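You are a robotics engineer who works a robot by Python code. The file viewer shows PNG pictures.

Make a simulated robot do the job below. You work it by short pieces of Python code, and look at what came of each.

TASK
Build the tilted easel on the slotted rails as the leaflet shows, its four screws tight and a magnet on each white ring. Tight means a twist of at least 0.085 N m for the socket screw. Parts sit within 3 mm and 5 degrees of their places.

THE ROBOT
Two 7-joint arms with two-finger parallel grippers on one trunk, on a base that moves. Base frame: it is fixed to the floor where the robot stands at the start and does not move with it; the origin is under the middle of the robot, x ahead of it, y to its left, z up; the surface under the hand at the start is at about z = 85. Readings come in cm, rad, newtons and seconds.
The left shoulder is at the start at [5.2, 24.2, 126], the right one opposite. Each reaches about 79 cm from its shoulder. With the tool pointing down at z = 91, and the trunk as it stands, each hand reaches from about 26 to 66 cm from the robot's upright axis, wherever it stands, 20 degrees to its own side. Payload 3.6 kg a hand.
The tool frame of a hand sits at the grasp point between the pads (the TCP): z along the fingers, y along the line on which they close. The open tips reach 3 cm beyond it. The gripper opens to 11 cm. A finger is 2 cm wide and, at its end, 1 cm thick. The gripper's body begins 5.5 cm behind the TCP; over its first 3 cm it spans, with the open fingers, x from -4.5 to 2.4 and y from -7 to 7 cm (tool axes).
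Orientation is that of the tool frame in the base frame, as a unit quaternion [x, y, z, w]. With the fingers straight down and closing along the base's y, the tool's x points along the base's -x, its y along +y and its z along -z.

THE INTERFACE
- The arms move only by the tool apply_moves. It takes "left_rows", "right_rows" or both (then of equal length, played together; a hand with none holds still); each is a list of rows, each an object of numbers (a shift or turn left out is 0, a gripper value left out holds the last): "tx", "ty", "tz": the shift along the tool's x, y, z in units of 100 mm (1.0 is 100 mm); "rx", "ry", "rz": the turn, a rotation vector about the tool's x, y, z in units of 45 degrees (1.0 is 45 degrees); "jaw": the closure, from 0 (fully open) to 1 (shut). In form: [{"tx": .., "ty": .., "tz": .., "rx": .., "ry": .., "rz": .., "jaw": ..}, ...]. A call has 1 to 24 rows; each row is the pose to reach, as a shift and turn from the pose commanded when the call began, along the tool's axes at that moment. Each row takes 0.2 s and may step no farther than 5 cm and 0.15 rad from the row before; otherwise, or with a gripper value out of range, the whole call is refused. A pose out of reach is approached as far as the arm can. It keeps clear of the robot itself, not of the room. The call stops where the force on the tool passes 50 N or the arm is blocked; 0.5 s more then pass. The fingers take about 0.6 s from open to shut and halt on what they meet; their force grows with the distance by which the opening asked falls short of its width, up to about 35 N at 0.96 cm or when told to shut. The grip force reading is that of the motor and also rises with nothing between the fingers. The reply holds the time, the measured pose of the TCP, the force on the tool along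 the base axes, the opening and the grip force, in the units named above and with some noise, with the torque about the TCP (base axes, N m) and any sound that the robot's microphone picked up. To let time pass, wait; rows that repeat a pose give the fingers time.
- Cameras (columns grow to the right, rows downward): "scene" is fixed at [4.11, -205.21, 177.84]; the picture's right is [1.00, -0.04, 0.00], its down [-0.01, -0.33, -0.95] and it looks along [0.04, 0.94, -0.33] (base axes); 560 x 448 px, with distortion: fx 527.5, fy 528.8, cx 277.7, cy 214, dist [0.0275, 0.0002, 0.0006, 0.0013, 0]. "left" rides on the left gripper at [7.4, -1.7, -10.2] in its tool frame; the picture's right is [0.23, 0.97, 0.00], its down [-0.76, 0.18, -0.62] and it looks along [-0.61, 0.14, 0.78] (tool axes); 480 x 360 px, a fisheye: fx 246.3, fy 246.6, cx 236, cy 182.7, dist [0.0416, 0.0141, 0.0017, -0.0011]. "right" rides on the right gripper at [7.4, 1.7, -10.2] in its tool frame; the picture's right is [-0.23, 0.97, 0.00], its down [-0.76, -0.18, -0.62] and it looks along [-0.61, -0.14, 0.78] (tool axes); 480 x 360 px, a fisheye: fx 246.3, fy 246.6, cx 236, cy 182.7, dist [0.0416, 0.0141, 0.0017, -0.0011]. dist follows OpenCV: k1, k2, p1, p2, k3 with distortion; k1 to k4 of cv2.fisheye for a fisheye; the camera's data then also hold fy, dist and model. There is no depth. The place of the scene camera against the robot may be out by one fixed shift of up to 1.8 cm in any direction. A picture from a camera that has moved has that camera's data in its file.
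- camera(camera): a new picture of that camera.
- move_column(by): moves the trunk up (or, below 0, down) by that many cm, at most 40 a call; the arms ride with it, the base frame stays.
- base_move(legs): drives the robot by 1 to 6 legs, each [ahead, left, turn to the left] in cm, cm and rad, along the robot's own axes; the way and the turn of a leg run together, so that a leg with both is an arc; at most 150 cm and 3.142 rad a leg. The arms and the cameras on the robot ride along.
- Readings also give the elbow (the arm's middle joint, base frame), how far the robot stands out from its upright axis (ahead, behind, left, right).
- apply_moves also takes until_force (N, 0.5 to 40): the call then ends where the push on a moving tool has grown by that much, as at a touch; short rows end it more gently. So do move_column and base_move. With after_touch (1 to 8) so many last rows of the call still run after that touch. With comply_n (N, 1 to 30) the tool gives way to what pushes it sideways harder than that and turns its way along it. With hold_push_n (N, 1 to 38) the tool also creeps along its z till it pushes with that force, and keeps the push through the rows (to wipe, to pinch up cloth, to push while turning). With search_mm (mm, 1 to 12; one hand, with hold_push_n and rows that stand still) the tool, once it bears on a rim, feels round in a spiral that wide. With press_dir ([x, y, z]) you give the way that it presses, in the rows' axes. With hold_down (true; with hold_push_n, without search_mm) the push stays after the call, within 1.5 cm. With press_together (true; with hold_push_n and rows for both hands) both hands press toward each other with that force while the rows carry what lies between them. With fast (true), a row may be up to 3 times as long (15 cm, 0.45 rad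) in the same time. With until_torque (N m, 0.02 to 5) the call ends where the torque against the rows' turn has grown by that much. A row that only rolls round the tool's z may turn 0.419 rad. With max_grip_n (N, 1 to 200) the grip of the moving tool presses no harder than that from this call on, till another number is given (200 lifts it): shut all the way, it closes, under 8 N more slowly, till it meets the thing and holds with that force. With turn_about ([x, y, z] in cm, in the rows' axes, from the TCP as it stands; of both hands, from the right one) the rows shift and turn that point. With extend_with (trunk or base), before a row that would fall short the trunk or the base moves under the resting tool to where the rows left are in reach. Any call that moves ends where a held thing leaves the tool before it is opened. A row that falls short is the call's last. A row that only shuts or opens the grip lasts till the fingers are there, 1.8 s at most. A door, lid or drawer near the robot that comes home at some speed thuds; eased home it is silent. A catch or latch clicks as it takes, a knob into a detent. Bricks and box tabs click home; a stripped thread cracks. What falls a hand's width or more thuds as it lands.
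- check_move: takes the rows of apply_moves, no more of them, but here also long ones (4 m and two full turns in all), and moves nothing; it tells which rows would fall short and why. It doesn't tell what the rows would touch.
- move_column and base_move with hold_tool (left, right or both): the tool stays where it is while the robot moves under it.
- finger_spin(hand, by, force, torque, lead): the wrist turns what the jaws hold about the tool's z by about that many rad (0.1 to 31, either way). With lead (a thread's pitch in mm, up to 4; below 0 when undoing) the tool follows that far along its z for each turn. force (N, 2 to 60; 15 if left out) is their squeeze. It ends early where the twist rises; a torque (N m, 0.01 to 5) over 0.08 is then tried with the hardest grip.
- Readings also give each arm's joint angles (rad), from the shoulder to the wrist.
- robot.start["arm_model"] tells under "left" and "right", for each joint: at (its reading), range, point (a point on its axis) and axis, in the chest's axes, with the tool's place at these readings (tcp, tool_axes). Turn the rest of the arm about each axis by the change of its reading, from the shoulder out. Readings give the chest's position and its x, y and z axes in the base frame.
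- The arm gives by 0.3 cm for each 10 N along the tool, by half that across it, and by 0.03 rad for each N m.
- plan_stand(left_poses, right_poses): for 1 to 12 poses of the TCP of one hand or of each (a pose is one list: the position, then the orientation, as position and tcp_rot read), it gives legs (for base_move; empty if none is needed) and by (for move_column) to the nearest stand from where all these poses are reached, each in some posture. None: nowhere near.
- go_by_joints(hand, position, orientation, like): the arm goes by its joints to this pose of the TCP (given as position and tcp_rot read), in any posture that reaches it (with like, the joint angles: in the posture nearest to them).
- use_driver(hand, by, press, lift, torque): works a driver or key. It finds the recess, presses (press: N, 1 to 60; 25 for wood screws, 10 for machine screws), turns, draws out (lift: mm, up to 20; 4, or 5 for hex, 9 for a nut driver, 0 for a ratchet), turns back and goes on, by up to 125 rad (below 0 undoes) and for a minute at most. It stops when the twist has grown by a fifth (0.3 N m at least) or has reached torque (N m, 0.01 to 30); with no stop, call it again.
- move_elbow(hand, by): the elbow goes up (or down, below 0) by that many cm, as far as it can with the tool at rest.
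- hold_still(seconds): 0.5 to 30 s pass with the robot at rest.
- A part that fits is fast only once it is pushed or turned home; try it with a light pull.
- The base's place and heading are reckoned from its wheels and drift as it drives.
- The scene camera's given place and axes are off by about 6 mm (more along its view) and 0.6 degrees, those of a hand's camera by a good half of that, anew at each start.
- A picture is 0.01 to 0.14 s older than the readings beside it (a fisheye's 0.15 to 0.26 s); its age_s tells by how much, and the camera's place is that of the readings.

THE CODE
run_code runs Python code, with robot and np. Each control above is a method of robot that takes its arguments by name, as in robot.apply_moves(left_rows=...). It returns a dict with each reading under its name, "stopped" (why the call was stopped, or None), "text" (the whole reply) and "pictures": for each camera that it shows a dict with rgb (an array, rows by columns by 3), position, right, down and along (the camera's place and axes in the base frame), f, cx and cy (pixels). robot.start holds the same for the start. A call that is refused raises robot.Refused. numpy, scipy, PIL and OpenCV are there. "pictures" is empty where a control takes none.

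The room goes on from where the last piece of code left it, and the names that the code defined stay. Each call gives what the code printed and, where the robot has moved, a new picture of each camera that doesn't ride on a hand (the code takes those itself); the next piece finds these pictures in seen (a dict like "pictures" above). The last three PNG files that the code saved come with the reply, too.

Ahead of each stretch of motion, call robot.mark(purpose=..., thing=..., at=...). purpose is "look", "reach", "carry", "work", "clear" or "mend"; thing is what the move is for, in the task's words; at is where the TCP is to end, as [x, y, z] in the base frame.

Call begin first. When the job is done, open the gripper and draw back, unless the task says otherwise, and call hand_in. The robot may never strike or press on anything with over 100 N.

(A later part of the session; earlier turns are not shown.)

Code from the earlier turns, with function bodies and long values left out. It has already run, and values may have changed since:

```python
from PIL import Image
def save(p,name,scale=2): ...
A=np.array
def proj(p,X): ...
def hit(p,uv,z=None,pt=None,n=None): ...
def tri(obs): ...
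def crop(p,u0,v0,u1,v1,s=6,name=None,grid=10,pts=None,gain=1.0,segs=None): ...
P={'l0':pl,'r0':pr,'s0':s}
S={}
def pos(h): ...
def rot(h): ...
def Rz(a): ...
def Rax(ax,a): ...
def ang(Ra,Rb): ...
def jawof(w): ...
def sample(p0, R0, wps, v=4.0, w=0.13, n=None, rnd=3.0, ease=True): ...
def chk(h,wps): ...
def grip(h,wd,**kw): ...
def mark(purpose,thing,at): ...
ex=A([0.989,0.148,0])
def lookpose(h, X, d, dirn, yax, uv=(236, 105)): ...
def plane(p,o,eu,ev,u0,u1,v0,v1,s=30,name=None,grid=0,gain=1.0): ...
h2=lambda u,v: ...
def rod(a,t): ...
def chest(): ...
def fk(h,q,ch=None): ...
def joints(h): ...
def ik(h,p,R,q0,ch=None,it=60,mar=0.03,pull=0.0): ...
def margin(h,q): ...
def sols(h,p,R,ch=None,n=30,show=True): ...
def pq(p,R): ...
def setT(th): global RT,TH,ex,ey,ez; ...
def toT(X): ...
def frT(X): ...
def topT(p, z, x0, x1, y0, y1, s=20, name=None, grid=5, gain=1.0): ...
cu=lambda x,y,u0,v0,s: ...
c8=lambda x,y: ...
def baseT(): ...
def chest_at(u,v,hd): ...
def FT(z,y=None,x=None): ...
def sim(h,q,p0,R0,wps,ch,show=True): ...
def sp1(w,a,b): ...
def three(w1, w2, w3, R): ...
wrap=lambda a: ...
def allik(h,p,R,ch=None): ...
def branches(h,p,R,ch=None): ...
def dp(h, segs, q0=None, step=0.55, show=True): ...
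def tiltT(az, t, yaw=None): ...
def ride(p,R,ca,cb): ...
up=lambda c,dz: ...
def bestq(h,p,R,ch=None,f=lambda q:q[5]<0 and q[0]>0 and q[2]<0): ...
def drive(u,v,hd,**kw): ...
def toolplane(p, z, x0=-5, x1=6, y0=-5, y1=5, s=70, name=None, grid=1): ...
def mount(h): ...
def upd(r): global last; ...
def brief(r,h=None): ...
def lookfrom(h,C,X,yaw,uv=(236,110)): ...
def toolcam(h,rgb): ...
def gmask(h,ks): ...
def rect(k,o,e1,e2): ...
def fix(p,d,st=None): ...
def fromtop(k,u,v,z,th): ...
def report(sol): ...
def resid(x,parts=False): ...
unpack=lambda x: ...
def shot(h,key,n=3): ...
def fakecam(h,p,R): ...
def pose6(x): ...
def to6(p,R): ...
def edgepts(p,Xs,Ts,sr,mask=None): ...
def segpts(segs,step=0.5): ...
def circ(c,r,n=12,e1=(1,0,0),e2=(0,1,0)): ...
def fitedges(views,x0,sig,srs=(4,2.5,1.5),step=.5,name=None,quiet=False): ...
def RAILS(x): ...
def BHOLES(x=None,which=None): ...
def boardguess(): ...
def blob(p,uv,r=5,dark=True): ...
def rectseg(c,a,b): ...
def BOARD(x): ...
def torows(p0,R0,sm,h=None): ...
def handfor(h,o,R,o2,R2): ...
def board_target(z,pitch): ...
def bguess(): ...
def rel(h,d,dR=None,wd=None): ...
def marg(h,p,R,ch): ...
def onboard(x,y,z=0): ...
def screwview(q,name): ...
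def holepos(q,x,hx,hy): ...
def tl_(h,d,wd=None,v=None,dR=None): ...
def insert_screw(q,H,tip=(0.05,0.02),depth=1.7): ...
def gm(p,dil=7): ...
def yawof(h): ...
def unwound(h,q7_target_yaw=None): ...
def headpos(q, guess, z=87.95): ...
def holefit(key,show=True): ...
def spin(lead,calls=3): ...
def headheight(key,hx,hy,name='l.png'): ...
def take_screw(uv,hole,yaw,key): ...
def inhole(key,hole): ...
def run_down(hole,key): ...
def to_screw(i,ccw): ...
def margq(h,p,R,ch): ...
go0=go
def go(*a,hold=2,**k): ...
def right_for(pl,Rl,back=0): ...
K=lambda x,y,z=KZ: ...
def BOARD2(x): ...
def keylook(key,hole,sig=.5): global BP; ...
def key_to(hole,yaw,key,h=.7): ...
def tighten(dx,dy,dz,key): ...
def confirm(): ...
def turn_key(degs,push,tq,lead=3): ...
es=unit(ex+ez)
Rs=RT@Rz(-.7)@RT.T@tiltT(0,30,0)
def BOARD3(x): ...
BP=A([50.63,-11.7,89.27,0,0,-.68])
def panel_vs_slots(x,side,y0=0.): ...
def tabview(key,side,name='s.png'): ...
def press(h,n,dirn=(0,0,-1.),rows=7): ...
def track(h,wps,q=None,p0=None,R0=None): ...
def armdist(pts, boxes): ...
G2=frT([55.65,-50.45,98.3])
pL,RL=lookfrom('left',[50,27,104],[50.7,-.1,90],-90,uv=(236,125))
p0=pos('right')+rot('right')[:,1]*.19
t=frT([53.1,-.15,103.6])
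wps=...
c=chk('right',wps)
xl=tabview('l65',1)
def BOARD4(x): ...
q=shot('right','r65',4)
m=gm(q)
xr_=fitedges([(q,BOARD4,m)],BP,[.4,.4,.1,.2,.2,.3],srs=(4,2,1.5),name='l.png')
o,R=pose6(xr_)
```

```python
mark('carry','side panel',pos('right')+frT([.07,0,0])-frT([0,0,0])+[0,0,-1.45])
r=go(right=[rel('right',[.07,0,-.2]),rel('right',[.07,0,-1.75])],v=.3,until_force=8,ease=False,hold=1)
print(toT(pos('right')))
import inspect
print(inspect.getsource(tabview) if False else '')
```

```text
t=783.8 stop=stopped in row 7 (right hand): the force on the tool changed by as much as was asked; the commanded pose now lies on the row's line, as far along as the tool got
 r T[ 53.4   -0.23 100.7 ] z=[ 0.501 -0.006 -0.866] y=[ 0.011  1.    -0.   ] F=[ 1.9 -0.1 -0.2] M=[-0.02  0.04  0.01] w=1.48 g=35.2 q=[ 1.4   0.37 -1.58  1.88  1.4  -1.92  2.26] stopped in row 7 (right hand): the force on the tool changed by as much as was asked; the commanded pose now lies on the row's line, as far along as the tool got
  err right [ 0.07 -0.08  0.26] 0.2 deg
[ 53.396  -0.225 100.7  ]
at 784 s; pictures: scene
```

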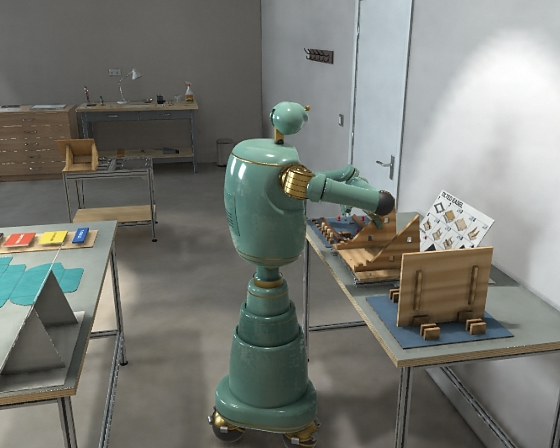

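```python
mark('work','side panel',pos('right'))
r=press('right',18)
print(toT(pos('right')))
tabview('p2home',1)
```

```text
t=785.3 stop=None
 r T[ 53.4   -0.22 100.7 ] z=[ 0.5   -0.006 -0.866] y=[ 0.011  1.    -0.001] F=[ 2.6 -2.1 15.3] M=[-0.15  0.32  0.03] w=1.48 g=35.2 q=[ 1.39  0.37 -1.58  1.88  1.4  -1.92  2.25] 
moved [-0.     0.01  -0.001] [2.56, -1.66, 13.24]
[ 53.395  -0.216 100.699]
fit [ 50.54 -11.69  89.23  -0.05   0.06  -0.59] sd [0.05 0.08 0.04 0.14 0.16 0.17] n 96 med 0.14
at 785 s; pictures: scene, s.png
```

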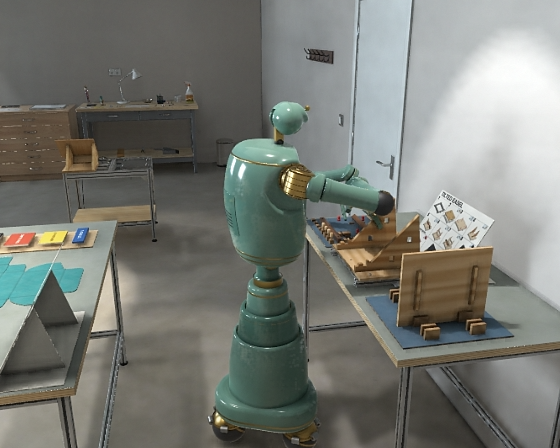

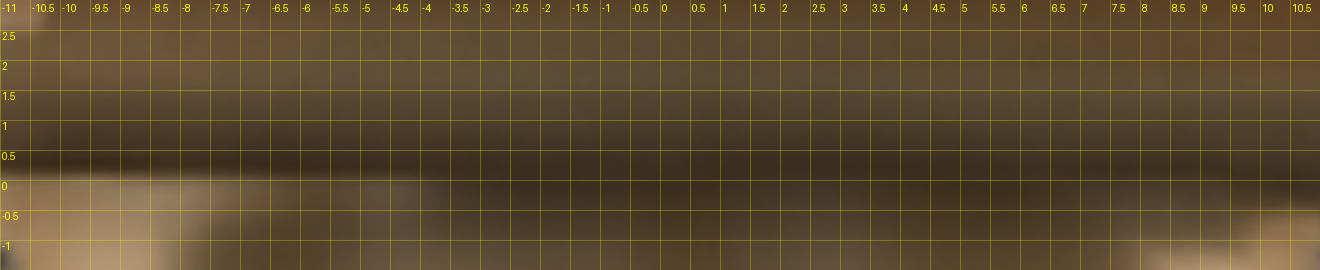

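```python
mark('clear','side panel',pos('right')-Rs[:,2]*7+[0,0,.4])
r=go(right=[rel('right',[0,0,.45],wd=4.0),(pos('right')-Rs[:,2]*7+[0,0,.4],Rs,4.0,2.5)],ease=False,hold=2)
a=shot('left','p2L'); b=shot('right','p2R')
save(P['p2L'],'l.png') if False else None
import inspect
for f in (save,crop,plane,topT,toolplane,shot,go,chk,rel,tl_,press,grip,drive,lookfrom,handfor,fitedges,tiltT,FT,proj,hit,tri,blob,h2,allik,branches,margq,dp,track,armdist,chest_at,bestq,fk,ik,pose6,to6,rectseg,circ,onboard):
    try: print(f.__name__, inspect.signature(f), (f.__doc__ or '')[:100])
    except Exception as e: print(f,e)
```

```text
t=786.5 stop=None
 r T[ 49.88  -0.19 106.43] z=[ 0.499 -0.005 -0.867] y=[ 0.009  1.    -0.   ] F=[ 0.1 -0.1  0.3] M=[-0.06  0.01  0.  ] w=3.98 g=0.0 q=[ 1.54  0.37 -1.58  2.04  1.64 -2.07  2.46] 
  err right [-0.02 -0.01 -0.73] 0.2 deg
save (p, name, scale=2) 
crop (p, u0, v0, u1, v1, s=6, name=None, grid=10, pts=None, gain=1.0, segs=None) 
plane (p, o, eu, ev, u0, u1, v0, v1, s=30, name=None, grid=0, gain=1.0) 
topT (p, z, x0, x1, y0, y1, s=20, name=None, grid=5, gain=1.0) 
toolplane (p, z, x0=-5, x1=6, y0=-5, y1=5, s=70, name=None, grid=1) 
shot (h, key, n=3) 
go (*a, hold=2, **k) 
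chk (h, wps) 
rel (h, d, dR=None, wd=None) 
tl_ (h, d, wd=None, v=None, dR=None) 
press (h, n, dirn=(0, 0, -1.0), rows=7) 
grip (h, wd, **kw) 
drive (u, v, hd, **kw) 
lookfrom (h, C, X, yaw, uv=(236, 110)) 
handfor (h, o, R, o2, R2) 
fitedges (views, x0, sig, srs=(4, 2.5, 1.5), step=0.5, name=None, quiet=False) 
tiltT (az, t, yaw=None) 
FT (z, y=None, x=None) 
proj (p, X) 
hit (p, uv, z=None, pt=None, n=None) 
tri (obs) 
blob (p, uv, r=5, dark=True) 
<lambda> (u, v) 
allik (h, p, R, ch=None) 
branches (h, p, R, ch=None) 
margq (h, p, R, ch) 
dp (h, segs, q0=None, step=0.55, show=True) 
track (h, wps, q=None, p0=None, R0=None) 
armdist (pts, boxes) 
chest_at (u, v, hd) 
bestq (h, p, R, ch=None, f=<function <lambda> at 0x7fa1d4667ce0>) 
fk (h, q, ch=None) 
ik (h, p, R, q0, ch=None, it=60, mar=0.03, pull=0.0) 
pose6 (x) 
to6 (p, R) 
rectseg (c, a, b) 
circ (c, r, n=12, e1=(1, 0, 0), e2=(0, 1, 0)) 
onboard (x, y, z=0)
at 787 s; pictures: scene
```

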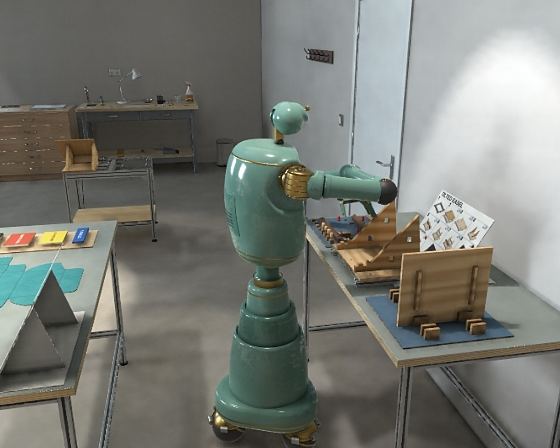

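```python
save(P['p2L'],'l.png'); save(P['p2R'],'r.png')
print([k for k in P.keys()])
print(baseT())
```

```text
['l0', 'r0', 's0', 'r1', 'r2', 'l2', 'r3', 's1', 'r4', 'r5', 'l5', 'r6', 'r7', 'r8', 's2', 'l6', 'l7', 'l8', 'l9', 'r9', 'l10', 'r10', 'l11', 'r11', 'l12', 'r12', 'l13', 'r13', 'l14', 'r14', 'l15', 'l16', 'l17', 'l18', 'l19', 'l20', 'l21', 'l22', 'l23', 'l24', 'ls1', 'l25', 'l26', 'l27', 'ls2', 'l28', 'l29', 'l30', 'l31', 'l32', 'ls3', 'l33', 'l34', 'l35', 'l36', 'l37', 'l38', 'l39', 'r40', 'l40', 'r41', 'r42', 'l42', 'r43', 'r44', 'r45', 'r46', 'r47', 'r48', 'r49', 'l49', 'r50', 'r51', 'l51', 'r52', 'r53', 'l53', 'r54', 'l55', 'r55', 'l56', 'l57', 'r58', 'l58', 'l59', 'r59', 'l60', 'r60', 'l61', 'l62', 'l63', 'r63', 'l64', 'r64', 'l65', 'r65', 'p2home', 'p2L', 'p2R']
[ 5.022 -0.183  5.777]
at 787 s; pictures: l.png, r.png
```

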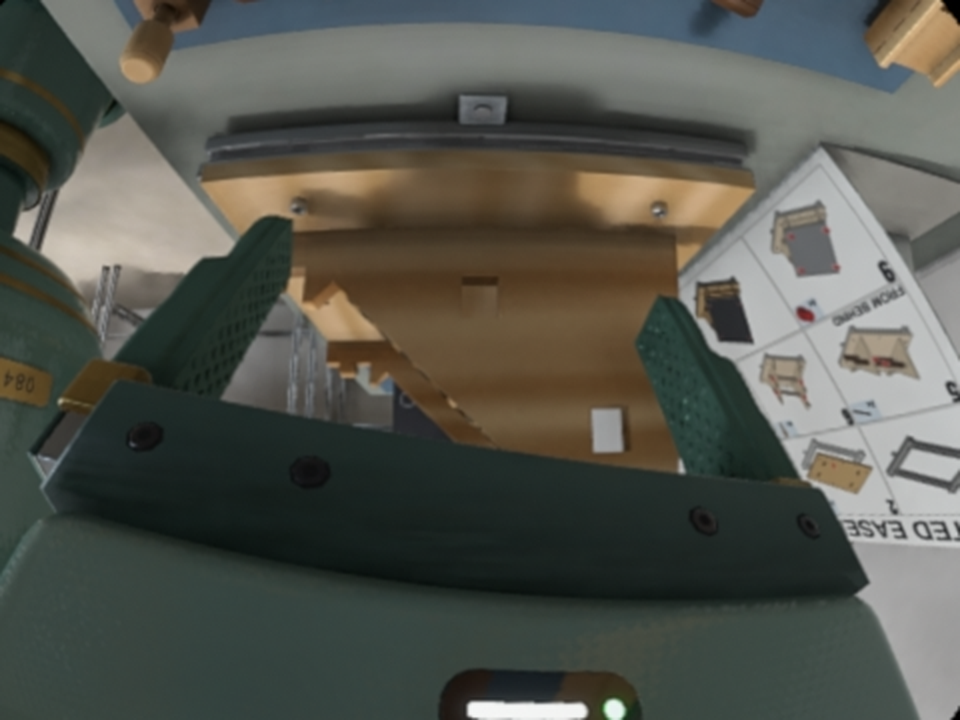

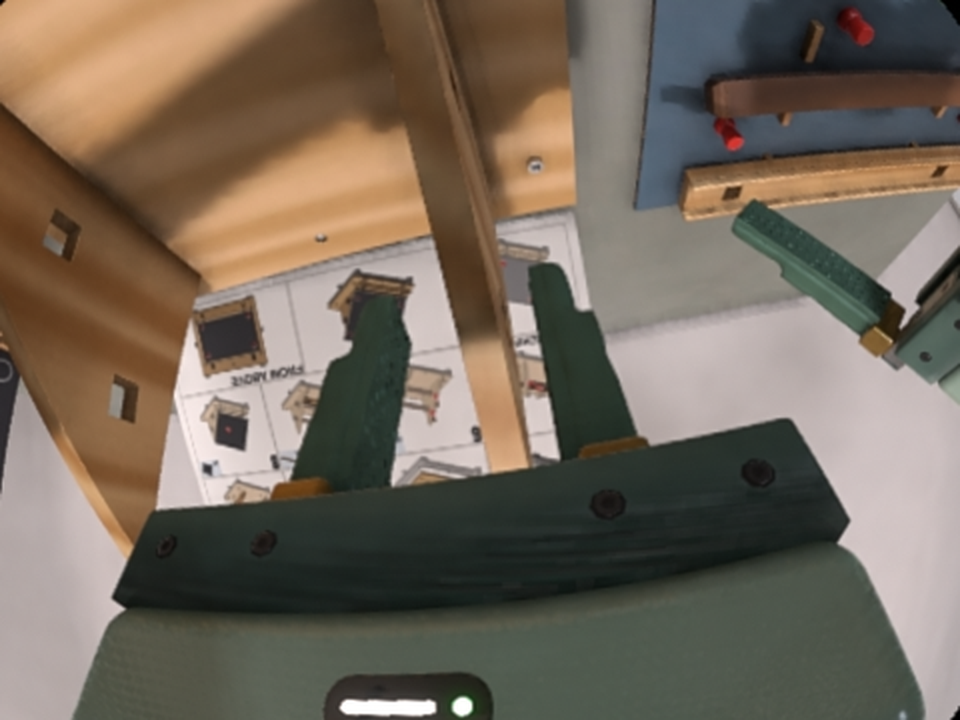

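```python
def best_views(XT,n=5):
    X=frT(np.array(XT,float)); out=[]
    for k,p in P.items():
        if k[0]=='s': continue
        try:
            uv=np.array(proj(p,X)).ravel()
        except Exception as e: continue
        d=X-np.array(p['position'])
        if d@np.array(p['along'])>0 and 15<uv[0]<465 and 10<uv[1]<215:
            out.append((round(float(np.linalg.norm(d)),1),k,uv.round(0).tolist(),toT(np.array(p['position'])).round(0).tolist()))
    return sorted(out)[:n]
for X in ([42.45,16.5,87],[42.45,46.6,87],[59,16.7,87],[59,46.7,87],[48,22,90],[38.5,25.8,90]):
    print(X); [print('  ',o) for o in best_views(X)]
```

```text
[42.45, 16.5, 87]
   (17.2, 'l38', [170.0, 198.0], [45.0, 28.0, 99.0])
   (17.3, 'l39', [170.0, 198.0], [45.0, 28.0, 99.0])
   (18.2, 'l55', [169.0, 186.0], [45.0, 29.0, 100.0])
   (20.4, 'l56', [183.0, 164.0], [44.0, 28.0, 103.0])
   (21.4, 'l37', [180.0, 160.0], [45.0, 29.0, 104.0])
[42.45, 46.6, 87]
   (19.3, 'ls3', [203.0, 161.0], [32.0, 47.0, 103.0])
   (19.7, 'ls2', [260.0, 172.0], [32.0, 42.0, 103.0])
   (21.3, 'ls1', [311.0, 181.0], [32.0, 38.0, 103.0])
   (21.6, 'l17', [367.0, 209.0], [32.0, 33.0, 100.0])
   (26.0, 'l18', [341.0, 166.0], [32.0, 33.0, 106.0])
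[59, 16.7, 87]
   (19.6, 'l22', [63.0, 87.0], [67.0, 7.0, 102.0])
   (20.5, 'l20', [408.0, 102.0], [54.0, 4.0, 102.0])
   (21.1, 'l23', [76.0, 141.0], [68.0, 5.0, 102.0])
   (22.6, 'l19', [385.0, 86.0], [54.0, 5.0, 106.0])
   (23.5, 'l21', [133.0, 210.0], [66.0, 0.0, 102.0])
[59, 46.7, 87]
   (43.8, 'l2', [284.0, 111.0], [45.0, 36.0, 127.0])
   (46.8, 'l0', [319.0, 126.0], [41.0, 31.0, 127.0])
   (50.4, 'l6', [299.0, 169.0], [32.0, 33.0, 127.0])
   (53.3, 'l5', [380.0, 138.0], [45.0, 14.0, 127.0])
   (57.8, 'r41', [303.0, 81.0], [42.0, 0.0, 117.0])
[48, 22, 90]
   (11.8, 'l38', [278.0, 175.0], [45.0, 28.0, 99.0])
   (11.8, 'l39', [279.0, 176.0], [45.0, 28.0, 99.0])
   (12.7, 'l55', [269.0, 161.0], [45.0, 29.0, 100.0])
   (15.3, 'l56', [273.0, 134.0], [44.0, 28.0, 103.0])
   (16.3, 'l37', [264.0, 133.0], [45.0, 29.0, 104.0])
[38.5, 25.8, 90]
   (11.4, 'l38', [76.0, 63.0], [45.0, 28.0, 99.0])
   (11.4, 'l39', [77.0, 64.0], [45.0, 28.0, 99.0])
   (12.6, 'l55', [84.0, 58.0], [45.0, 29.0, 100.0])
   (14.2, 'l17', [70.0, 134.0], [32.0, 33.0, 100.0])
   (14.9, 'l56', [121.0, 45.0], [44.0, 28.0, 103.0])
at 787 s; pictures: none, as the robot has not moved
```

```python
save(P['l55'],'l.png'); save(P['ls2'],'r.png')
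ims=[crop(P['l39'],140,165,210,225,7,grid=0,gain=1.5),crop(P['ls3'],170,130,240,190,7,grid=0,gain=1.5),crop(P['l22'],30,55,100,115,7,grid=0,gain=1.5),crop(P['l20'],375,70,445,130,7,grid=0,gain=1.5),crop(P['p2R'],335,20,405,80,7,grid=0,gain=1.5),crop(P['l39'],40,25,110,85,7,grid=0,gain=1.5)]
W=Image.new('RGB',(490*3,840))
for i,im in enumerate(ims): W.paste(im,((i%3)*490,(i//3)*420))
W.save('s.png')
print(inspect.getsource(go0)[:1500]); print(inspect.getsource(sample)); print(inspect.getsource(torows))
```

```text
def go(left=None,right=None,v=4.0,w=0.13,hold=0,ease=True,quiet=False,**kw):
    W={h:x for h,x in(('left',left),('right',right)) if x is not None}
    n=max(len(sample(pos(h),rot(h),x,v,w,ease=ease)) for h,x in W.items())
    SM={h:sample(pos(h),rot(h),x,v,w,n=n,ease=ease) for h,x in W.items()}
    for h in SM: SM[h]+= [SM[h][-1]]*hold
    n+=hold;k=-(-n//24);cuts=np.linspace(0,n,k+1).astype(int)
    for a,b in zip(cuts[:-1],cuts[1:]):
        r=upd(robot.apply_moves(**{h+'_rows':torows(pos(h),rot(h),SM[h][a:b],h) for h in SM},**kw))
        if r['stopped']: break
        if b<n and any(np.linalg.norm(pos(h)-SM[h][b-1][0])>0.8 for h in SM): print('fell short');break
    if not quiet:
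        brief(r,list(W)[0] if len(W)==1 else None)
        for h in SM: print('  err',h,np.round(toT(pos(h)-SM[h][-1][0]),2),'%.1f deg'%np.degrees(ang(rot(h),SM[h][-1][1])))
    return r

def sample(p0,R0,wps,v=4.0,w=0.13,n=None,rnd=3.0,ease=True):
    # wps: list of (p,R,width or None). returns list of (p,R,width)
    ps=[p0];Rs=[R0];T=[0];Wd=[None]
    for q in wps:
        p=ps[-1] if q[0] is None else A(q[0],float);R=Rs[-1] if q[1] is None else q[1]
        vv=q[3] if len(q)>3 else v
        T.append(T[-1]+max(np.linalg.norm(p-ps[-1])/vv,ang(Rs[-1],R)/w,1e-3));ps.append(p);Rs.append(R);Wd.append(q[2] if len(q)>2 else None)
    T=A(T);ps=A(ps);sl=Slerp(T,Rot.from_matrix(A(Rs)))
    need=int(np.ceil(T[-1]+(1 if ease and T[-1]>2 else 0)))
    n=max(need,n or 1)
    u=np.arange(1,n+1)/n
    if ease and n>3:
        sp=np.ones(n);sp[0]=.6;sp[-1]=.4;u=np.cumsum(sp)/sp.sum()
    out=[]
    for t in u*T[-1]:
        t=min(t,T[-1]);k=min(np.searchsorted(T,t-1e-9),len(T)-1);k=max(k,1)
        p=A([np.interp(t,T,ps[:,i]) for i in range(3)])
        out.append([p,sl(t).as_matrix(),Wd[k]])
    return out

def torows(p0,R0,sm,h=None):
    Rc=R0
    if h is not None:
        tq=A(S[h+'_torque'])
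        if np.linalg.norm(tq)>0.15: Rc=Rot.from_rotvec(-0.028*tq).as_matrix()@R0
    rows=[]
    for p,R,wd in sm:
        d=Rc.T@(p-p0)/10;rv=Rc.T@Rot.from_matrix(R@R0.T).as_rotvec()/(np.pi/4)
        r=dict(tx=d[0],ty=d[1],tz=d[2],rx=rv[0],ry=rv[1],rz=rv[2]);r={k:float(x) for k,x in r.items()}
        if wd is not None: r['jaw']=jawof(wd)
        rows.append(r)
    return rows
at 787 s; pictures: l.png, r.png, s.png
```

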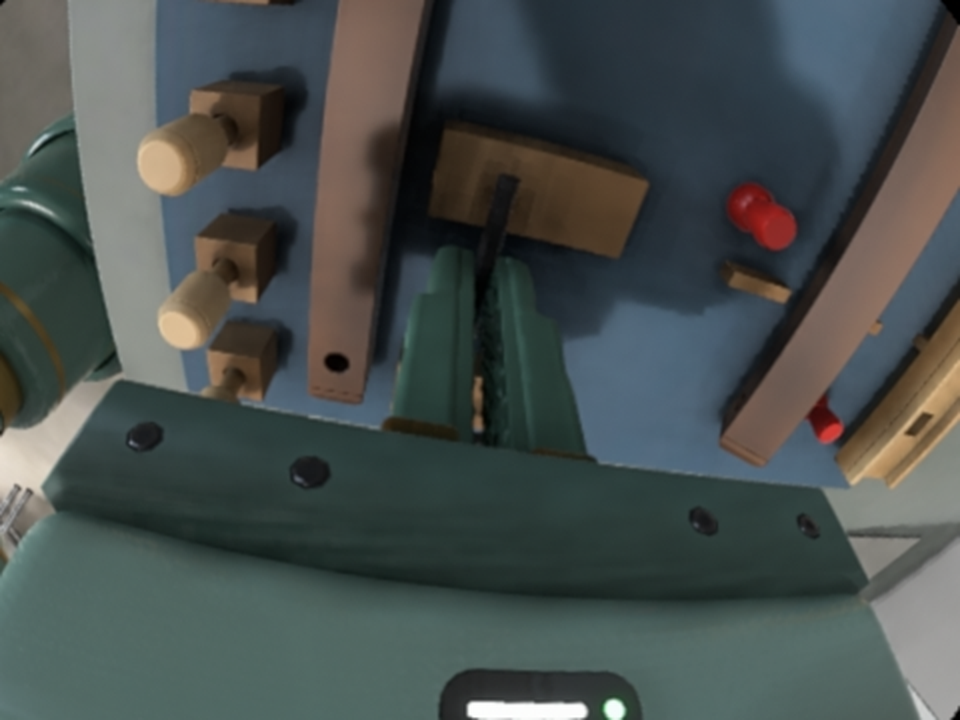

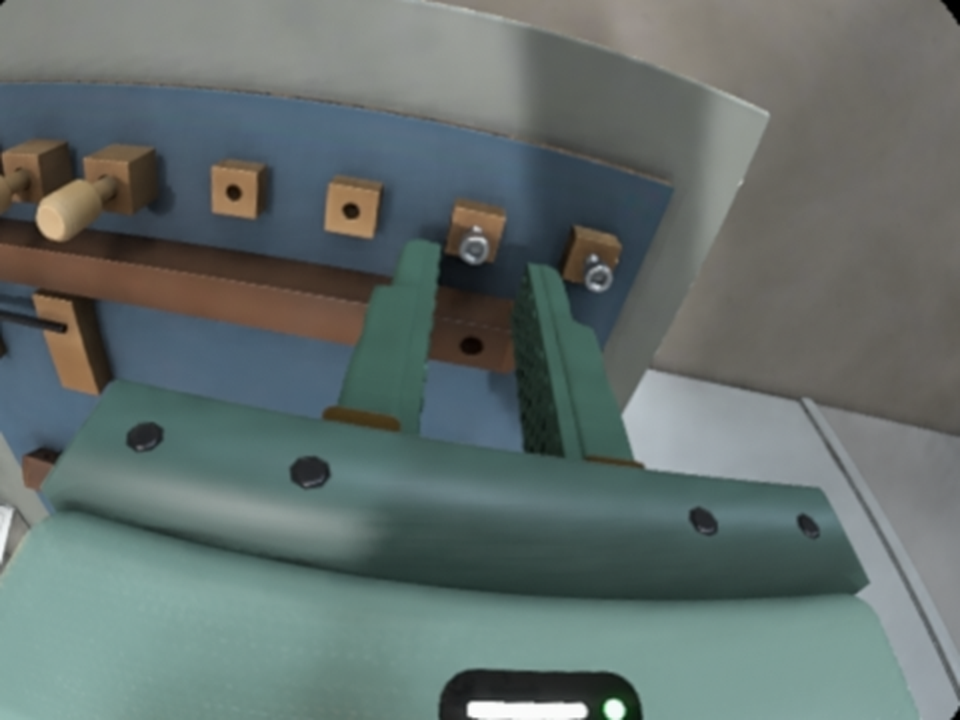

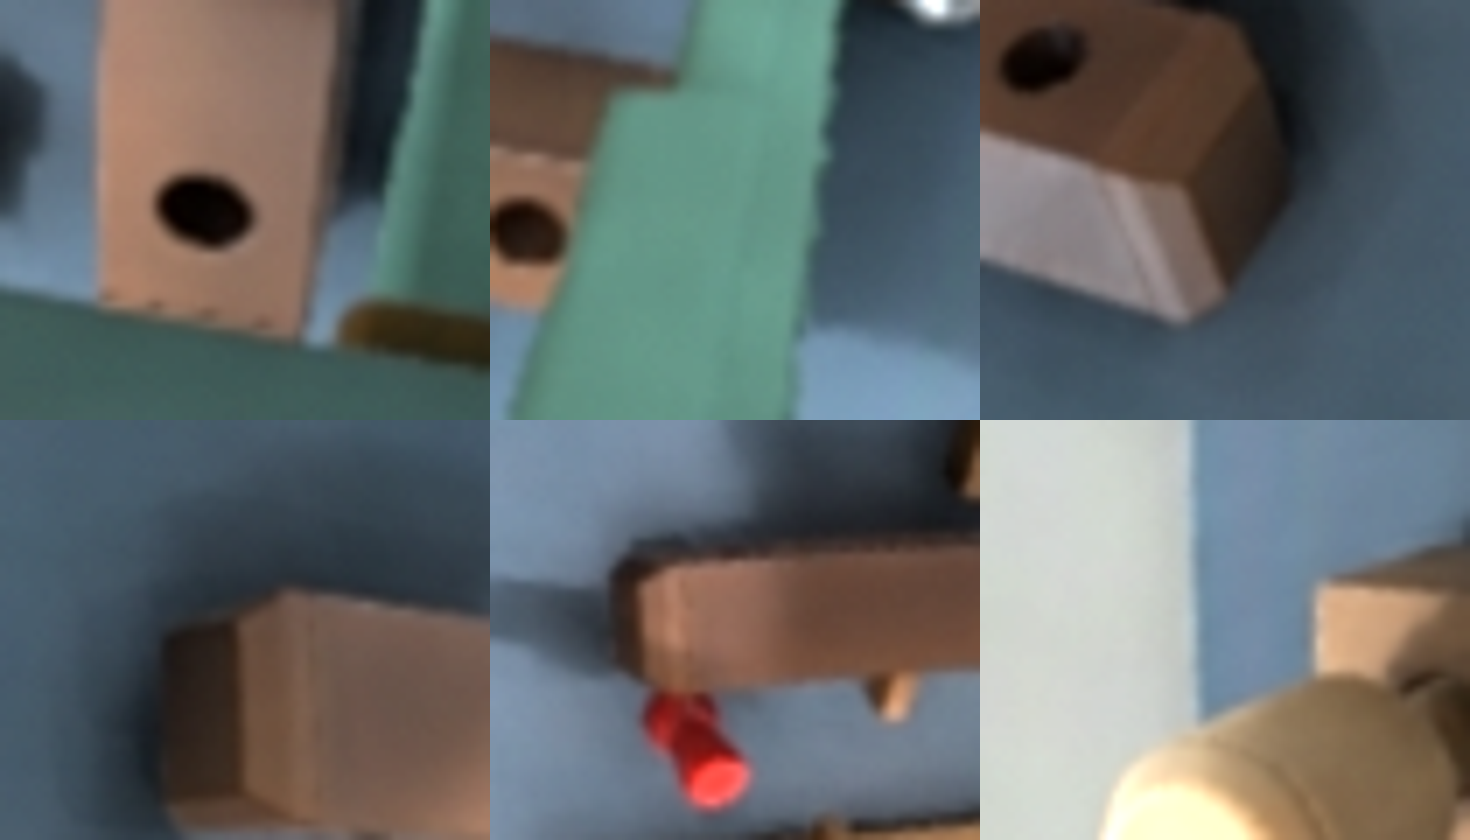

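```python
Rb=tiltT(-90,40,-90)
print(np.round(RT.T@Rb,2))
Rb2=RT@Rax([0,-1,0],90)@RT.T@Rb
print(np.round(RT.T@Rb2,2))
def barplan(ch,q0=None,Rb=Rb,which=(1,2)):
    Rb2=RT@Rax([0,-1,0],90)@RT.T@Rb
    if 1 in which:
        w=[(frT([42.6,46.2,88.8]),Rb),(frT([42.6,46.2,96]),Rb),(frT([50.9,32,95.8]),Rb),(frT([50.6,3.5,95.8]),Rb)]
        dp('left',[(frT([42.6,46.2,96]),Rb,w,ch)])
    if 2 in which:
        w=[(frT([59.2,46.2,88.8]),Rb),(frT([59.2,46.2,94]),Rb),(frT([55.8,32,101.5]),Rb2),(frT([55.5,3.5,101.5]),Rb2)]
        dp('left',[(frT([59.2,46.2,94]),Rb,w,ch)])
for st in [(5.02,-.18,5.8),(5,10,5.8),(5,15,0),(8,12,0)]:
    print(st); barplan(chest_at(*st))
print({k:v for k,v in S.items() if 'out' in k or 'stand' in k or 'extent' in k})
```

```text
[[-0.    1.    0.  ]
 [ 0.77  0.   -0.64]
 [-0.64 -0.   -0.77]]
[[ 0.64  0.    0.77]
 [ 0.77  0.   -0.64]
 [-0.    1.   -0.  ]]
(5.02, -0.18, 5.8)
cost 0.7 min margin 0.86
    [42.6 46.2 96. ] [ 0.79  1.2  -0.9   1.31 -1.64  1.73  0.85] elbow [ 15.  54. 118.]
    [42.6 46.2 88.8] [ 0.73  1.07 -0.94  1.13 -1.64  1.65  0.74] elbow [ 17.  52. 114.]
    [42.6 46.2 96. ] [ 0.79  1.2  -0.9   1.31 -1.64  1.73  0.85] elbow [ 15.  54. 118.]
    [50.9 32.  95.8] [ 1.17  0.95 -1.35  1.37 -1.5   1.41  1.26] elbow [ 24.  50. 118.]
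    [50.6  3.5 95.8] [ 1.3   0.45 -1.59  1.56 -1.68  0.96  2.13] elbow [ 34.  39. 116.]
no ik at [0, 1, 2, 3, 4, 5] [0, 2, 4, 15, 23]
(5, 10, 5.8)
cost 0.8 min margin 0.58
    [42.6 46.2 96. ] [ 0.83  1.2  -1.02  1.64 -1.57  1.44  1.25] elbow [ 15.  64. 118.]
    [42.6 46.2 88.8] [ 0.74  1.09 -1.05  1.48 -1.57  1.35  1.14] elbow [ 16.  62. 114.]
    [42.6 46.2 96. ] [ 0.83  1.2  -1.02  1.64 -1.57  1.44  1.25] elbow [ 15.  64. 118.]
    [50.9 32.  95.8] [ 1.23  0.83 -1.46  1.54 -1.51  1.19  1.6 ] elbow [ 26.  58. 117.]
    [50.6  3.5 95.8] [ 1.31  0.17 -1.61  1.39 -1.76  0.93  2.29] elbow [ 36.  40. 116.]
no ik at [1, 2, 3] [0, 2, 4, 15, 23]
(5, 15, 0)
cost 1.0 min margin 0.51
    [42.6 46.2 96. ] [ 0.16  0.9  -0.09  1.85  2.18 -1.85 -0.66] elbow [ 14.  64. 107.]
    [42.6 46.2 88.8] [ 0.14  0.84 -0.19  1.69  2.05 -1.71 -0.89] elbow [ 14.  62. 106.]
    [42.6 46.2 96. ] [ 0.16  0.9  -0.09  1.85  2.18 -1.85 -0.66] elbow [ 14.  64. 107.]
    [50.9 32.  95.8] [ 0.7   0.73 -0.72  1.69  1.96 -1.57 -0.53] elbow [ 26.  59. 108.]
    [50.6  3.5 95.8] [ 0.99  0.11 -1.16  1.4   1.55 -1.29 -0.18] elbow [ 35.  40. 108.]
cost 2.1 min margin 0.45
    [59.2 46.2 94. ] [ 1.32  0.82 -1.6   0.98 -1.26  1.4   1.06] elbow [ 32.  60. 119.]
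    [59.2 46.2 88.8] [ 1.22  0.72 -1.58  0.8  -1.24  1.4   0.94] elbow [ 33.  58. 116.]
    [59.2 46.2 94. ] [ 1.32  0.82 -1.6   0.98 -1.26  1.4   1.06] elbow [ 32.  60. 119.]
    [ 55.8  32.  101.5] [ 1.35  0.95 -2.05  1.87 -1.16 -0.85  1.28] elbow [ 29.  63. 119.]
    [ 55.5   3.5 101.5] [ 1.36  0.12 -2.07  1.58 -0.36 -1.2   0.93] elbow [ 40.  41. 116.]
(8, 12, 0)
cost 1.1 min margin 0.57
    [42.6 46.2 96. ] [-0.02  0.89  0.12  1.88  2.24 -1.95 -0.69] elbow [ 14.  61. 107.]
    [42.6 46.2 88.8] [-0.02  0.83 -0.    1.72  2.09 -1.8  -0.92] elbow [ 14.  60. 105.]
    [42.6 46.2 96. ] [-0.02  0.89  0.12  1.88  2.24 -1.95 -0.69] elbow [ 14.  61. 107.]
    [50.9 32.  95.8] [ 0.47  0.69 -0.41  1.8   1.97 -1.8  -0.47] elbow [ 25.  55. 105.]
    [50.6  3.5 95.8] [ 0.82  0.17 -1.    1.61  1.48 -1.47 -0.1 ] elbow [ 35.  39. 104.]
cost 2.0 min margin 0.53
    [59.2 46.2 94. ] [ 0.99  0.9  -1.03  1.1  -1.69  1.61  1.07] elbow [ 31.  59. 115.]
    [59.2 46.2 88.8] [ 0.95  0.81 -1.05  0.94 -1.67  1.56  0.97] elbow [ 32.  57. 113.]
    [59.2 46.2 94. ] [ 0.99  0.9  -1.03  1.1  -1.69  1.61  1.07] elbow [ 31.  59. 115.]
    [ 55.8  32.  101.5] [ 0.42  1.05 -0.93  1.95 -1.78 -0.32  1.27] elbow [ 21.  62. 111.]
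    [ 55.5   3.5 101.5] [ 0.99  0.32 -1.65  1.75 -0.57 -0.96  0.46] elbow [ 37.  44. 108.]
{'stands out': [53.5, 29.6, 48.5, 38.0], "right joints allow a turn about the tool's z of": [0.524, -5.411], "left joints allow a turn about the tool's z of": [2.618, -4.363]}
at 787 s; pictures: none, as the robot has not moved
```

```python
print(sorted(set(tuple(np.round(p['base'],0)) for p in P.values() if 'base' in p)))
print([ (j['range']) for j in robot.start['arm_model']['left']['joints']] if 'joints' in robot.start['arm_model']['left'] else robot.start['arm_model']['left'].keys())
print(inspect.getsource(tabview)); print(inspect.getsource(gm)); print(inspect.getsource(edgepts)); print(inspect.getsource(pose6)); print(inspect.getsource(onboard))
print(BOARD2,BOARD3,BOARD4)
a=plane(P['p2L'],frT([0,.6,0]),ex,ez,44,65,88,106,s=32,grid=1,gain=1.5)
b=plane(P['p2R'],frT([0,-22.4,0]),ex,ez,44,65,88,106,s=32,grid=1,gain=1.5)
W=Image.new('RGB',(a.width*2,a.height));W.paste(a,(0,0));W.paste(b,(a.width,0));W.save('s.png')
```

```text
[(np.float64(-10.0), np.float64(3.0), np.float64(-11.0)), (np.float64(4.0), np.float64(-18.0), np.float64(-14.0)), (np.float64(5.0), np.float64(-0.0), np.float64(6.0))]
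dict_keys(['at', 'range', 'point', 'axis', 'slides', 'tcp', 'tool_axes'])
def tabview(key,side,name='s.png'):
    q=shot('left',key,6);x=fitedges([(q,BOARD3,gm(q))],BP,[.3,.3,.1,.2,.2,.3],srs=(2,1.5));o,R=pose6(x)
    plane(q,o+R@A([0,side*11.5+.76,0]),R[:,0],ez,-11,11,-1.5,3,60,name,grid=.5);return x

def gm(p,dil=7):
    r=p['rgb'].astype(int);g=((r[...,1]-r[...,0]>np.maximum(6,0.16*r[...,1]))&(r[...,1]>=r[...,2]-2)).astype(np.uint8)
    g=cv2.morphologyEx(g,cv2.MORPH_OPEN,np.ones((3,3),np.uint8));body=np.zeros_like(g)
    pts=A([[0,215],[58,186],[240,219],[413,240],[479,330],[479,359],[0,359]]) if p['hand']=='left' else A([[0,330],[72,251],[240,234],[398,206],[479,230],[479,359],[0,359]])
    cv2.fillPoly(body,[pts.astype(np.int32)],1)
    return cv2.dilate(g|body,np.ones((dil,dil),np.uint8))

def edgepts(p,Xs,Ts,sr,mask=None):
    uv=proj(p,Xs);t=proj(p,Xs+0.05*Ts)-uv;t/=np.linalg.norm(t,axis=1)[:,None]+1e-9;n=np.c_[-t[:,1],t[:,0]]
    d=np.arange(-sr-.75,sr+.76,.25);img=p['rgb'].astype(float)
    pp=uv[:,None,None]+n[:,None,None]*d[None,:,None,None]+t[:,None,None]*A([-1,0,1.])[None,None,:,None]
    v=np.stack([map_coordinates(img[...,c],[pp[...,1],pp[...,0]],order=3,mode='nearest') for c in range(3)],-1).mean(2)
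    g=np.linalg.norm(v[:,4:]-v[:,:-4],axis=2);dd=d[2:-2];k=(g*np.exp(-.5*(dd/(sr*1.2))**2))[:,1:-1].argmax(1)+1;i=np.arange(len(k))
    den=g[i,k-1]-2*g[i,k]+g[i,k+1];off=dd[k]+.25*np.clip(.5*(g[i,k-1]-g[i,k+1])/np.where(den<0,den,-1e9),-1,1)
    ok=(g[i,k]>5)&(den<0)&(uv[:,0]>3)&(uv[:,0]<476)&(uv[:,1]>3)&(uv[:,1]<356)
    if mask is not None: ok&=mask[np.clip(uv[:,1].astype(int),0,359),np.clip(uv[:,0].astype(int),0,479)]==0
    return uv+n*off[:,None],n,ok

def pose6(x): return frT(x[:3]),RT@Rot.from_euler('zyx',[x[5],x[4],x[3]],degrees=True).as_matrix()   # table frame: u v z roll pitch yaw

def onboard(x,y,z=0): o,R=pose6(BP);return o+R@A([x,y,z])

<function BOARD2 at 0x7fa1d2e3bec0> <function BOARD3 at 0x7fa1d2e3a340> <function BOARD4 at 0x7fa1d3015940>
at 787 s; pictures: s.png
```

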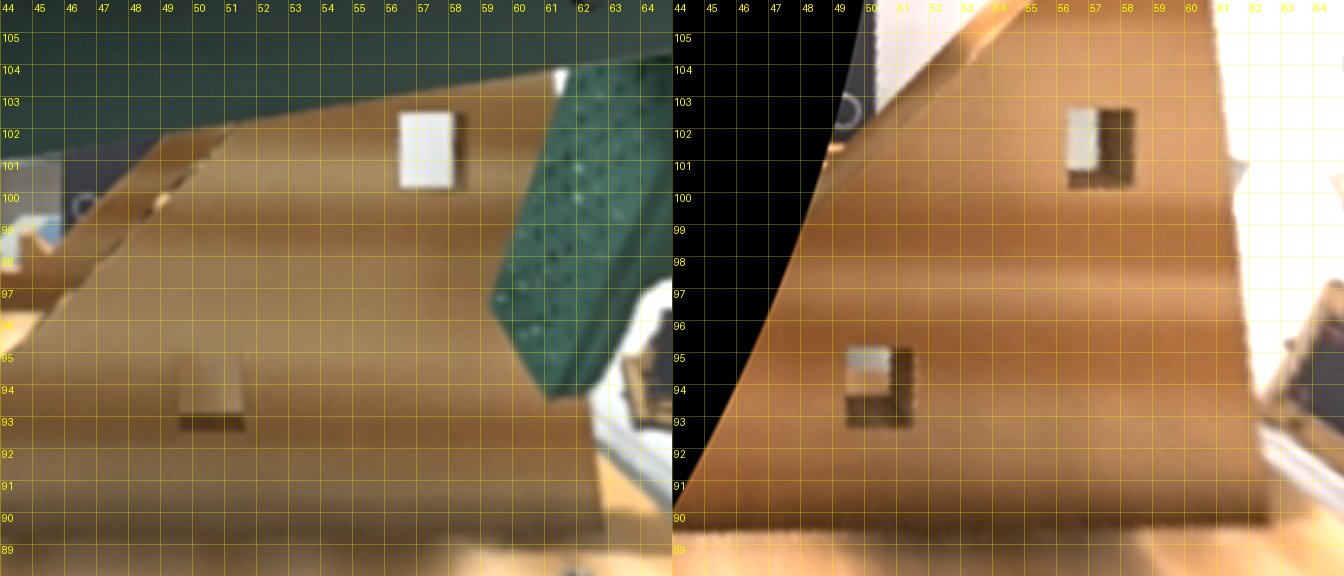

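```python
HX=[(-.12,4.55),(6.82,12.05)]
def holeseg(k,y): 
    x,z=HX[k]; return rectseg([x,y,z],[1.05,0,0],[0,0,1.28])
print(robot.start['arm_model']['left']['range'],robot.start['arm_model']['right']['range'])
Ro=tiltT(0,45,0)
RbY=RT@Rz(-.7)@RT.T@Rb
pre=frT([42.75,46.2,88.8])-RbY[:,2]*6
chk('left',[(pre,RbY),(frT([42.75,46.2,88.8]),RbY),(frT([42.75,46.2,95.8]),RbY),(frT([50.9,32,95.8]),RbY),(frT([50.6,3.5,95.8]),RbY)])
chk('right',[(frT([43,6,102]),Ro),(frT([43,-15,102]),Ro)])
for q,pts,e in track('right',[(frT([43,6,102]),Ro),(frT([43,-15,102]),Ro)]): print(np.round(q,2),np.round(toT(pts[3])),round(e,2))
```

```text
[[-1.15192, 2.96706], [-0.40143, 2.56563], [-2.56563, 2.56563], [0.03491, 2.51327], [-2.86234, 2.86234], [-2.86234, 2.86234], [-3.00197, 3.00197]] [[-1.15192, 2.96706], [-0.40143, 2.56563], [-2.56563, 2.56563], [0.03491, 2.51327], [-2.86234, 2.86234], [-2.86234, 2.86234], [-3.00197, 3.00197]]
left 12 rows: every row is in reach
right 4 rows: right hand would fall short: row 4 (row 4: joint 4 at its end (1 is at the shoulder); short by 4.8 cm and 0.0 rad; the last pose is in reach with the trunk moved by 5.0 cm; with extend_with the robot looks for a place from which the rows are in reach)
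[ 1.53  0.3  -1.65  2.07  1.57 -2.12  2.58] [ 43. -27. 123.] 0.0
[ 1.53  0.21 -1.73  2.09  1.53 -2.18  2.74] [ 43. -24. 122.] 0.0
[ 1.52  0.11 -1.81  2.08  1.51 -2.26  2.89] [ 43. -21. 122.] 0.0
[ 1.33  0.12 -1.72  2.1   1.5  -2.54  2.97] [ 42. -21. 116.] 0.02
[ 1.28  0.22 -1.69  2.19  1.49 -2.59  2.97] [ 41. -24. 115.] 0.0
[ 1.28  0.31 -1.69  2.28  1.46 -2.58  2.95] [ 41. -27. 115.] 0.0
[ 1.27  0.41 -1.7   2.36  1.4  -2.54  2.91] [ 41. -30. 115.] 0.0
[ 1.26  0.52 -1.7   2.43  1.33 -2.49  2.84] [ 40. -34. 115.] 0.0
[ 1.25  0.63 -1.71  2.48  1.24 -2.4   2.75] [ 39. -37. 116.] 0.18
[ 1.23  0.72 -1.7   2.48  1.13 -2.28  2.62] [ 37. -39. 116.] 1.52
[ 1.19  0.83 -1.66  2.48  1.02 -2.14  2.47] [ 35. -42. 116.] 2.69
at 787 s; pictures: scene
```

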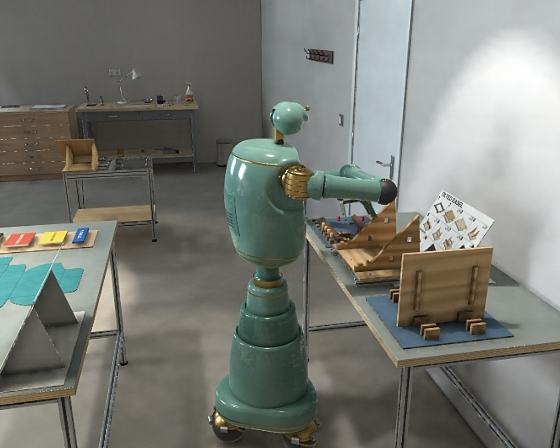

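```python
def tr(h,wps,q=None,p0=None,R0=None):
    o=track(h,wps,q,p0,R0)
    rng=A(robot.start['arm_model'][h]['range']); m=min(min((q-rng[:,0]).min(),(rng[:,1]-q).min()) for q,_,_ in o)
    print('   maxerr %.2f minmargin %.2f'%(max(e for _,_,e in o),m),'end q',np.round(o[-1][0],2),'elbow',np.round(toT(o[-1][1][3])),'wrist',np.round(toT(o[-1][1][5])))
    return o
def camof(h,p,R): return toT(p+R@A([7.4,-1.7 if h=='left' else 1.7,-10.2]))
for lean in (20,30):
  for yaw in (0,15):
    Ro=RT@Rz(yaw)@RT.T@tiltT(0,lean,0)
    for a,b in (([42,2,100.5],[42,-9,100.5]),([44,3,102],[44,-9,101])):
        print(lean,yaw,a,np.round(camof('right',frT(a),Ro),1)); tr('right',[(frT(a),Ro)]); tr('right',[(frT(a),Ro),(frT(b),Ro)])
```

```text
20 0 [42, 2, 100.5] [ 31.6   3.7 107.6]
   maxerr 0.00 minmargin 0.40 end q [ 1.44  0.27 -1.66  2.09  1.68 -2.05  2.6 ] elbow [ 43. -26. 120.] wrist [ 36.   2. 118.]
   maxerr 0.00 minmargin 0.16 end q [ 1.4   0.66 -1.65  2.36  1.59 -2.    2.46] elbow [ 39. -38. 120.] wrist [ 36.  -9. 118.]
20 0 [44, 3, 102] [ 33.6   4.7 109.1]
   maxerr 0.00 minmargin 0.47 end q [ 1.47  0.26 -1.62  2.02  1.71 -2.04  2.54] elbow [ 43. -25. 121.] wrist [ 38.   3. 120.]
   maxerr 0.00 minmargin 0.21 end q [ 1.4   0.67 -1.6   2.3   1.6  -1.98  2.38] elbow [ 39. -38. 120.] wrist [ 38.  -9. 119.]
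20 15 [42, 2, 100.5] [ 31.5   0.9 107.6]
   maxerr 0.00 minmargin 0.38 end q [ 1.38  0.33 -1.61  2.13  1.59 -1.98  2.27] elbow [ 42. -28. 118.] wrist [ 36.   0. 118.]
   maxerr 0.00 minmargin 0.13 end q [ 1.33  0.73 -1.58  2.38  1.51 -1.9   2.09] elbow [ 38. -40. 119.] wrist [ 36. -11. 118.]
20 15 [44, 3, 102] [ 33.5   1.9 109.1]
   maxerr 0.00 minmargin 0.45 end q [ 1.41  0.31 -1.57  2.06  1.63 -1.97  2.21] elbow [ 43. -27. 119.] wrist [ 38.   1. 120.]
   maxerr 0.00 minmargin 0.19 end q [ 1.33  0.73 -1.53  2.32  1.53 -1.88  2.01] elbow [ 38. -40. 119.] wrist [ 38. -11. 119.]
30 0 [42, 2, 100.5] [ 30.5   3.7 105.6]
   maxerr 0.00 minmargin 0.23 end q [ 1.46  0.24 -1.75  2.15  1.56 -2.14  2.77] elbow [ 43. -25. 120.] wrist [ 33.   2. 117.]
   maxerr 0.00 minmargin 0.08 end q [ 1.43  0.63 -1.77  2.43  1.41 -2.07  2.62] elbow [ 40. -37. 120.] wrist [ 33.  -9. 117.]
30 0 [44, 3, 102] [ 32.5   4.7 107.1]
   maxerr 0.00 minmargin 0.32 end q [ 1.49  0.23 -1.7   2.09  1.59 -2.12  2.69] elbow [ 43. -24. 121.] wrist [ 35.   3. 118.]
   maxerr 0.00 minmargin 0.14 end q [ 1.43  0.65 -1.72  2.38  1.41 -2.03  2.52] elbow [ 40. -37. 120.] wrist [ 35.  -9. 117.]
30 15 [42, 2, 100.5] [ 30.4   0.7 105.6]
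   maxerr 0.00 minmargin 0.30 end q [ 1.38  0.33 -1.68  2.21  1.4  -2.03  2.39] elbow [ 42. -28. 118.] wrist [ 33.  -0. 117.]
   maxerr 0.00 minmargin 0.05 end q [ 1.34  0.75 -1.68  2.47  1.26 -1.89  2.19] elbow [ 38. -40. 119.] wrist [ 33. -11. 117.]
30 15 [44, 3, 102] [ 32.4   1.7 107.1]
   maxerr 0.00 minmargin 0.36 end q [ 1.4   0.32 -1.63  2.15  1.44 -2.01  2.32] elbow [ 42. -27. 119.] wrist [ 35.   1. 118.]
   maxerr 0.00 minmargin 0.10 end q [ 1.33  0.76 -1.62  2.41  1.28 -1.85  2.1 ] elbow [ 38. -40. 119.] wrist [ 35. -11. 117.]
at 787 s; pictures: none, as the robot has not moved
```

```python
mark('reach','cross bar',frT([42.75,46.2,88.8]))
r=go(left=[(pre,RbY,3.6)],right=[(frT([43,2,101]),Rs,4.0)],v=4.5,max_grip_n=200)
shot('left','l70',4);shot('right','r70',4)
save(P['l70'],'l.png');save(P['r70'],'r.png')
topT(P['l70'],88.07,36,49,36,52,60,'s.png',1,1.2)
```

```text
t=789.1 stop=None
 l T[42.89 50.27 93.63] z=[-0.008 -0.645 -0.764] y=[ 1.    -0.016  0.003] F=[-1.2  0.3 -0.4] M=[ 0.02  0.01 -0.01] w=3.61 g=0.2 q=[ 0.72  1.06 -0.68  1.05  2.52 -1.97 -1.26]
 r T[ 42.97   2.28 101.02] z=[ 0.499 -0.006 -0.866] y=[ 0.009  1.    -0.001] F=[-0.5  0.5 -0.3] M=[-0.03 -0.01  0.01] w=3.98 g=0.1 q=[ 1.48  0.24 -1.74  2.13  1.58 -2.12  2.74] 
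  err left [0.09 0.21 0.24] 0.3 deg
  err right [-0.03  0.28  0.02] 0.2 deg
at 789 s; pictures: scene, l.png, r.png, s.png
```

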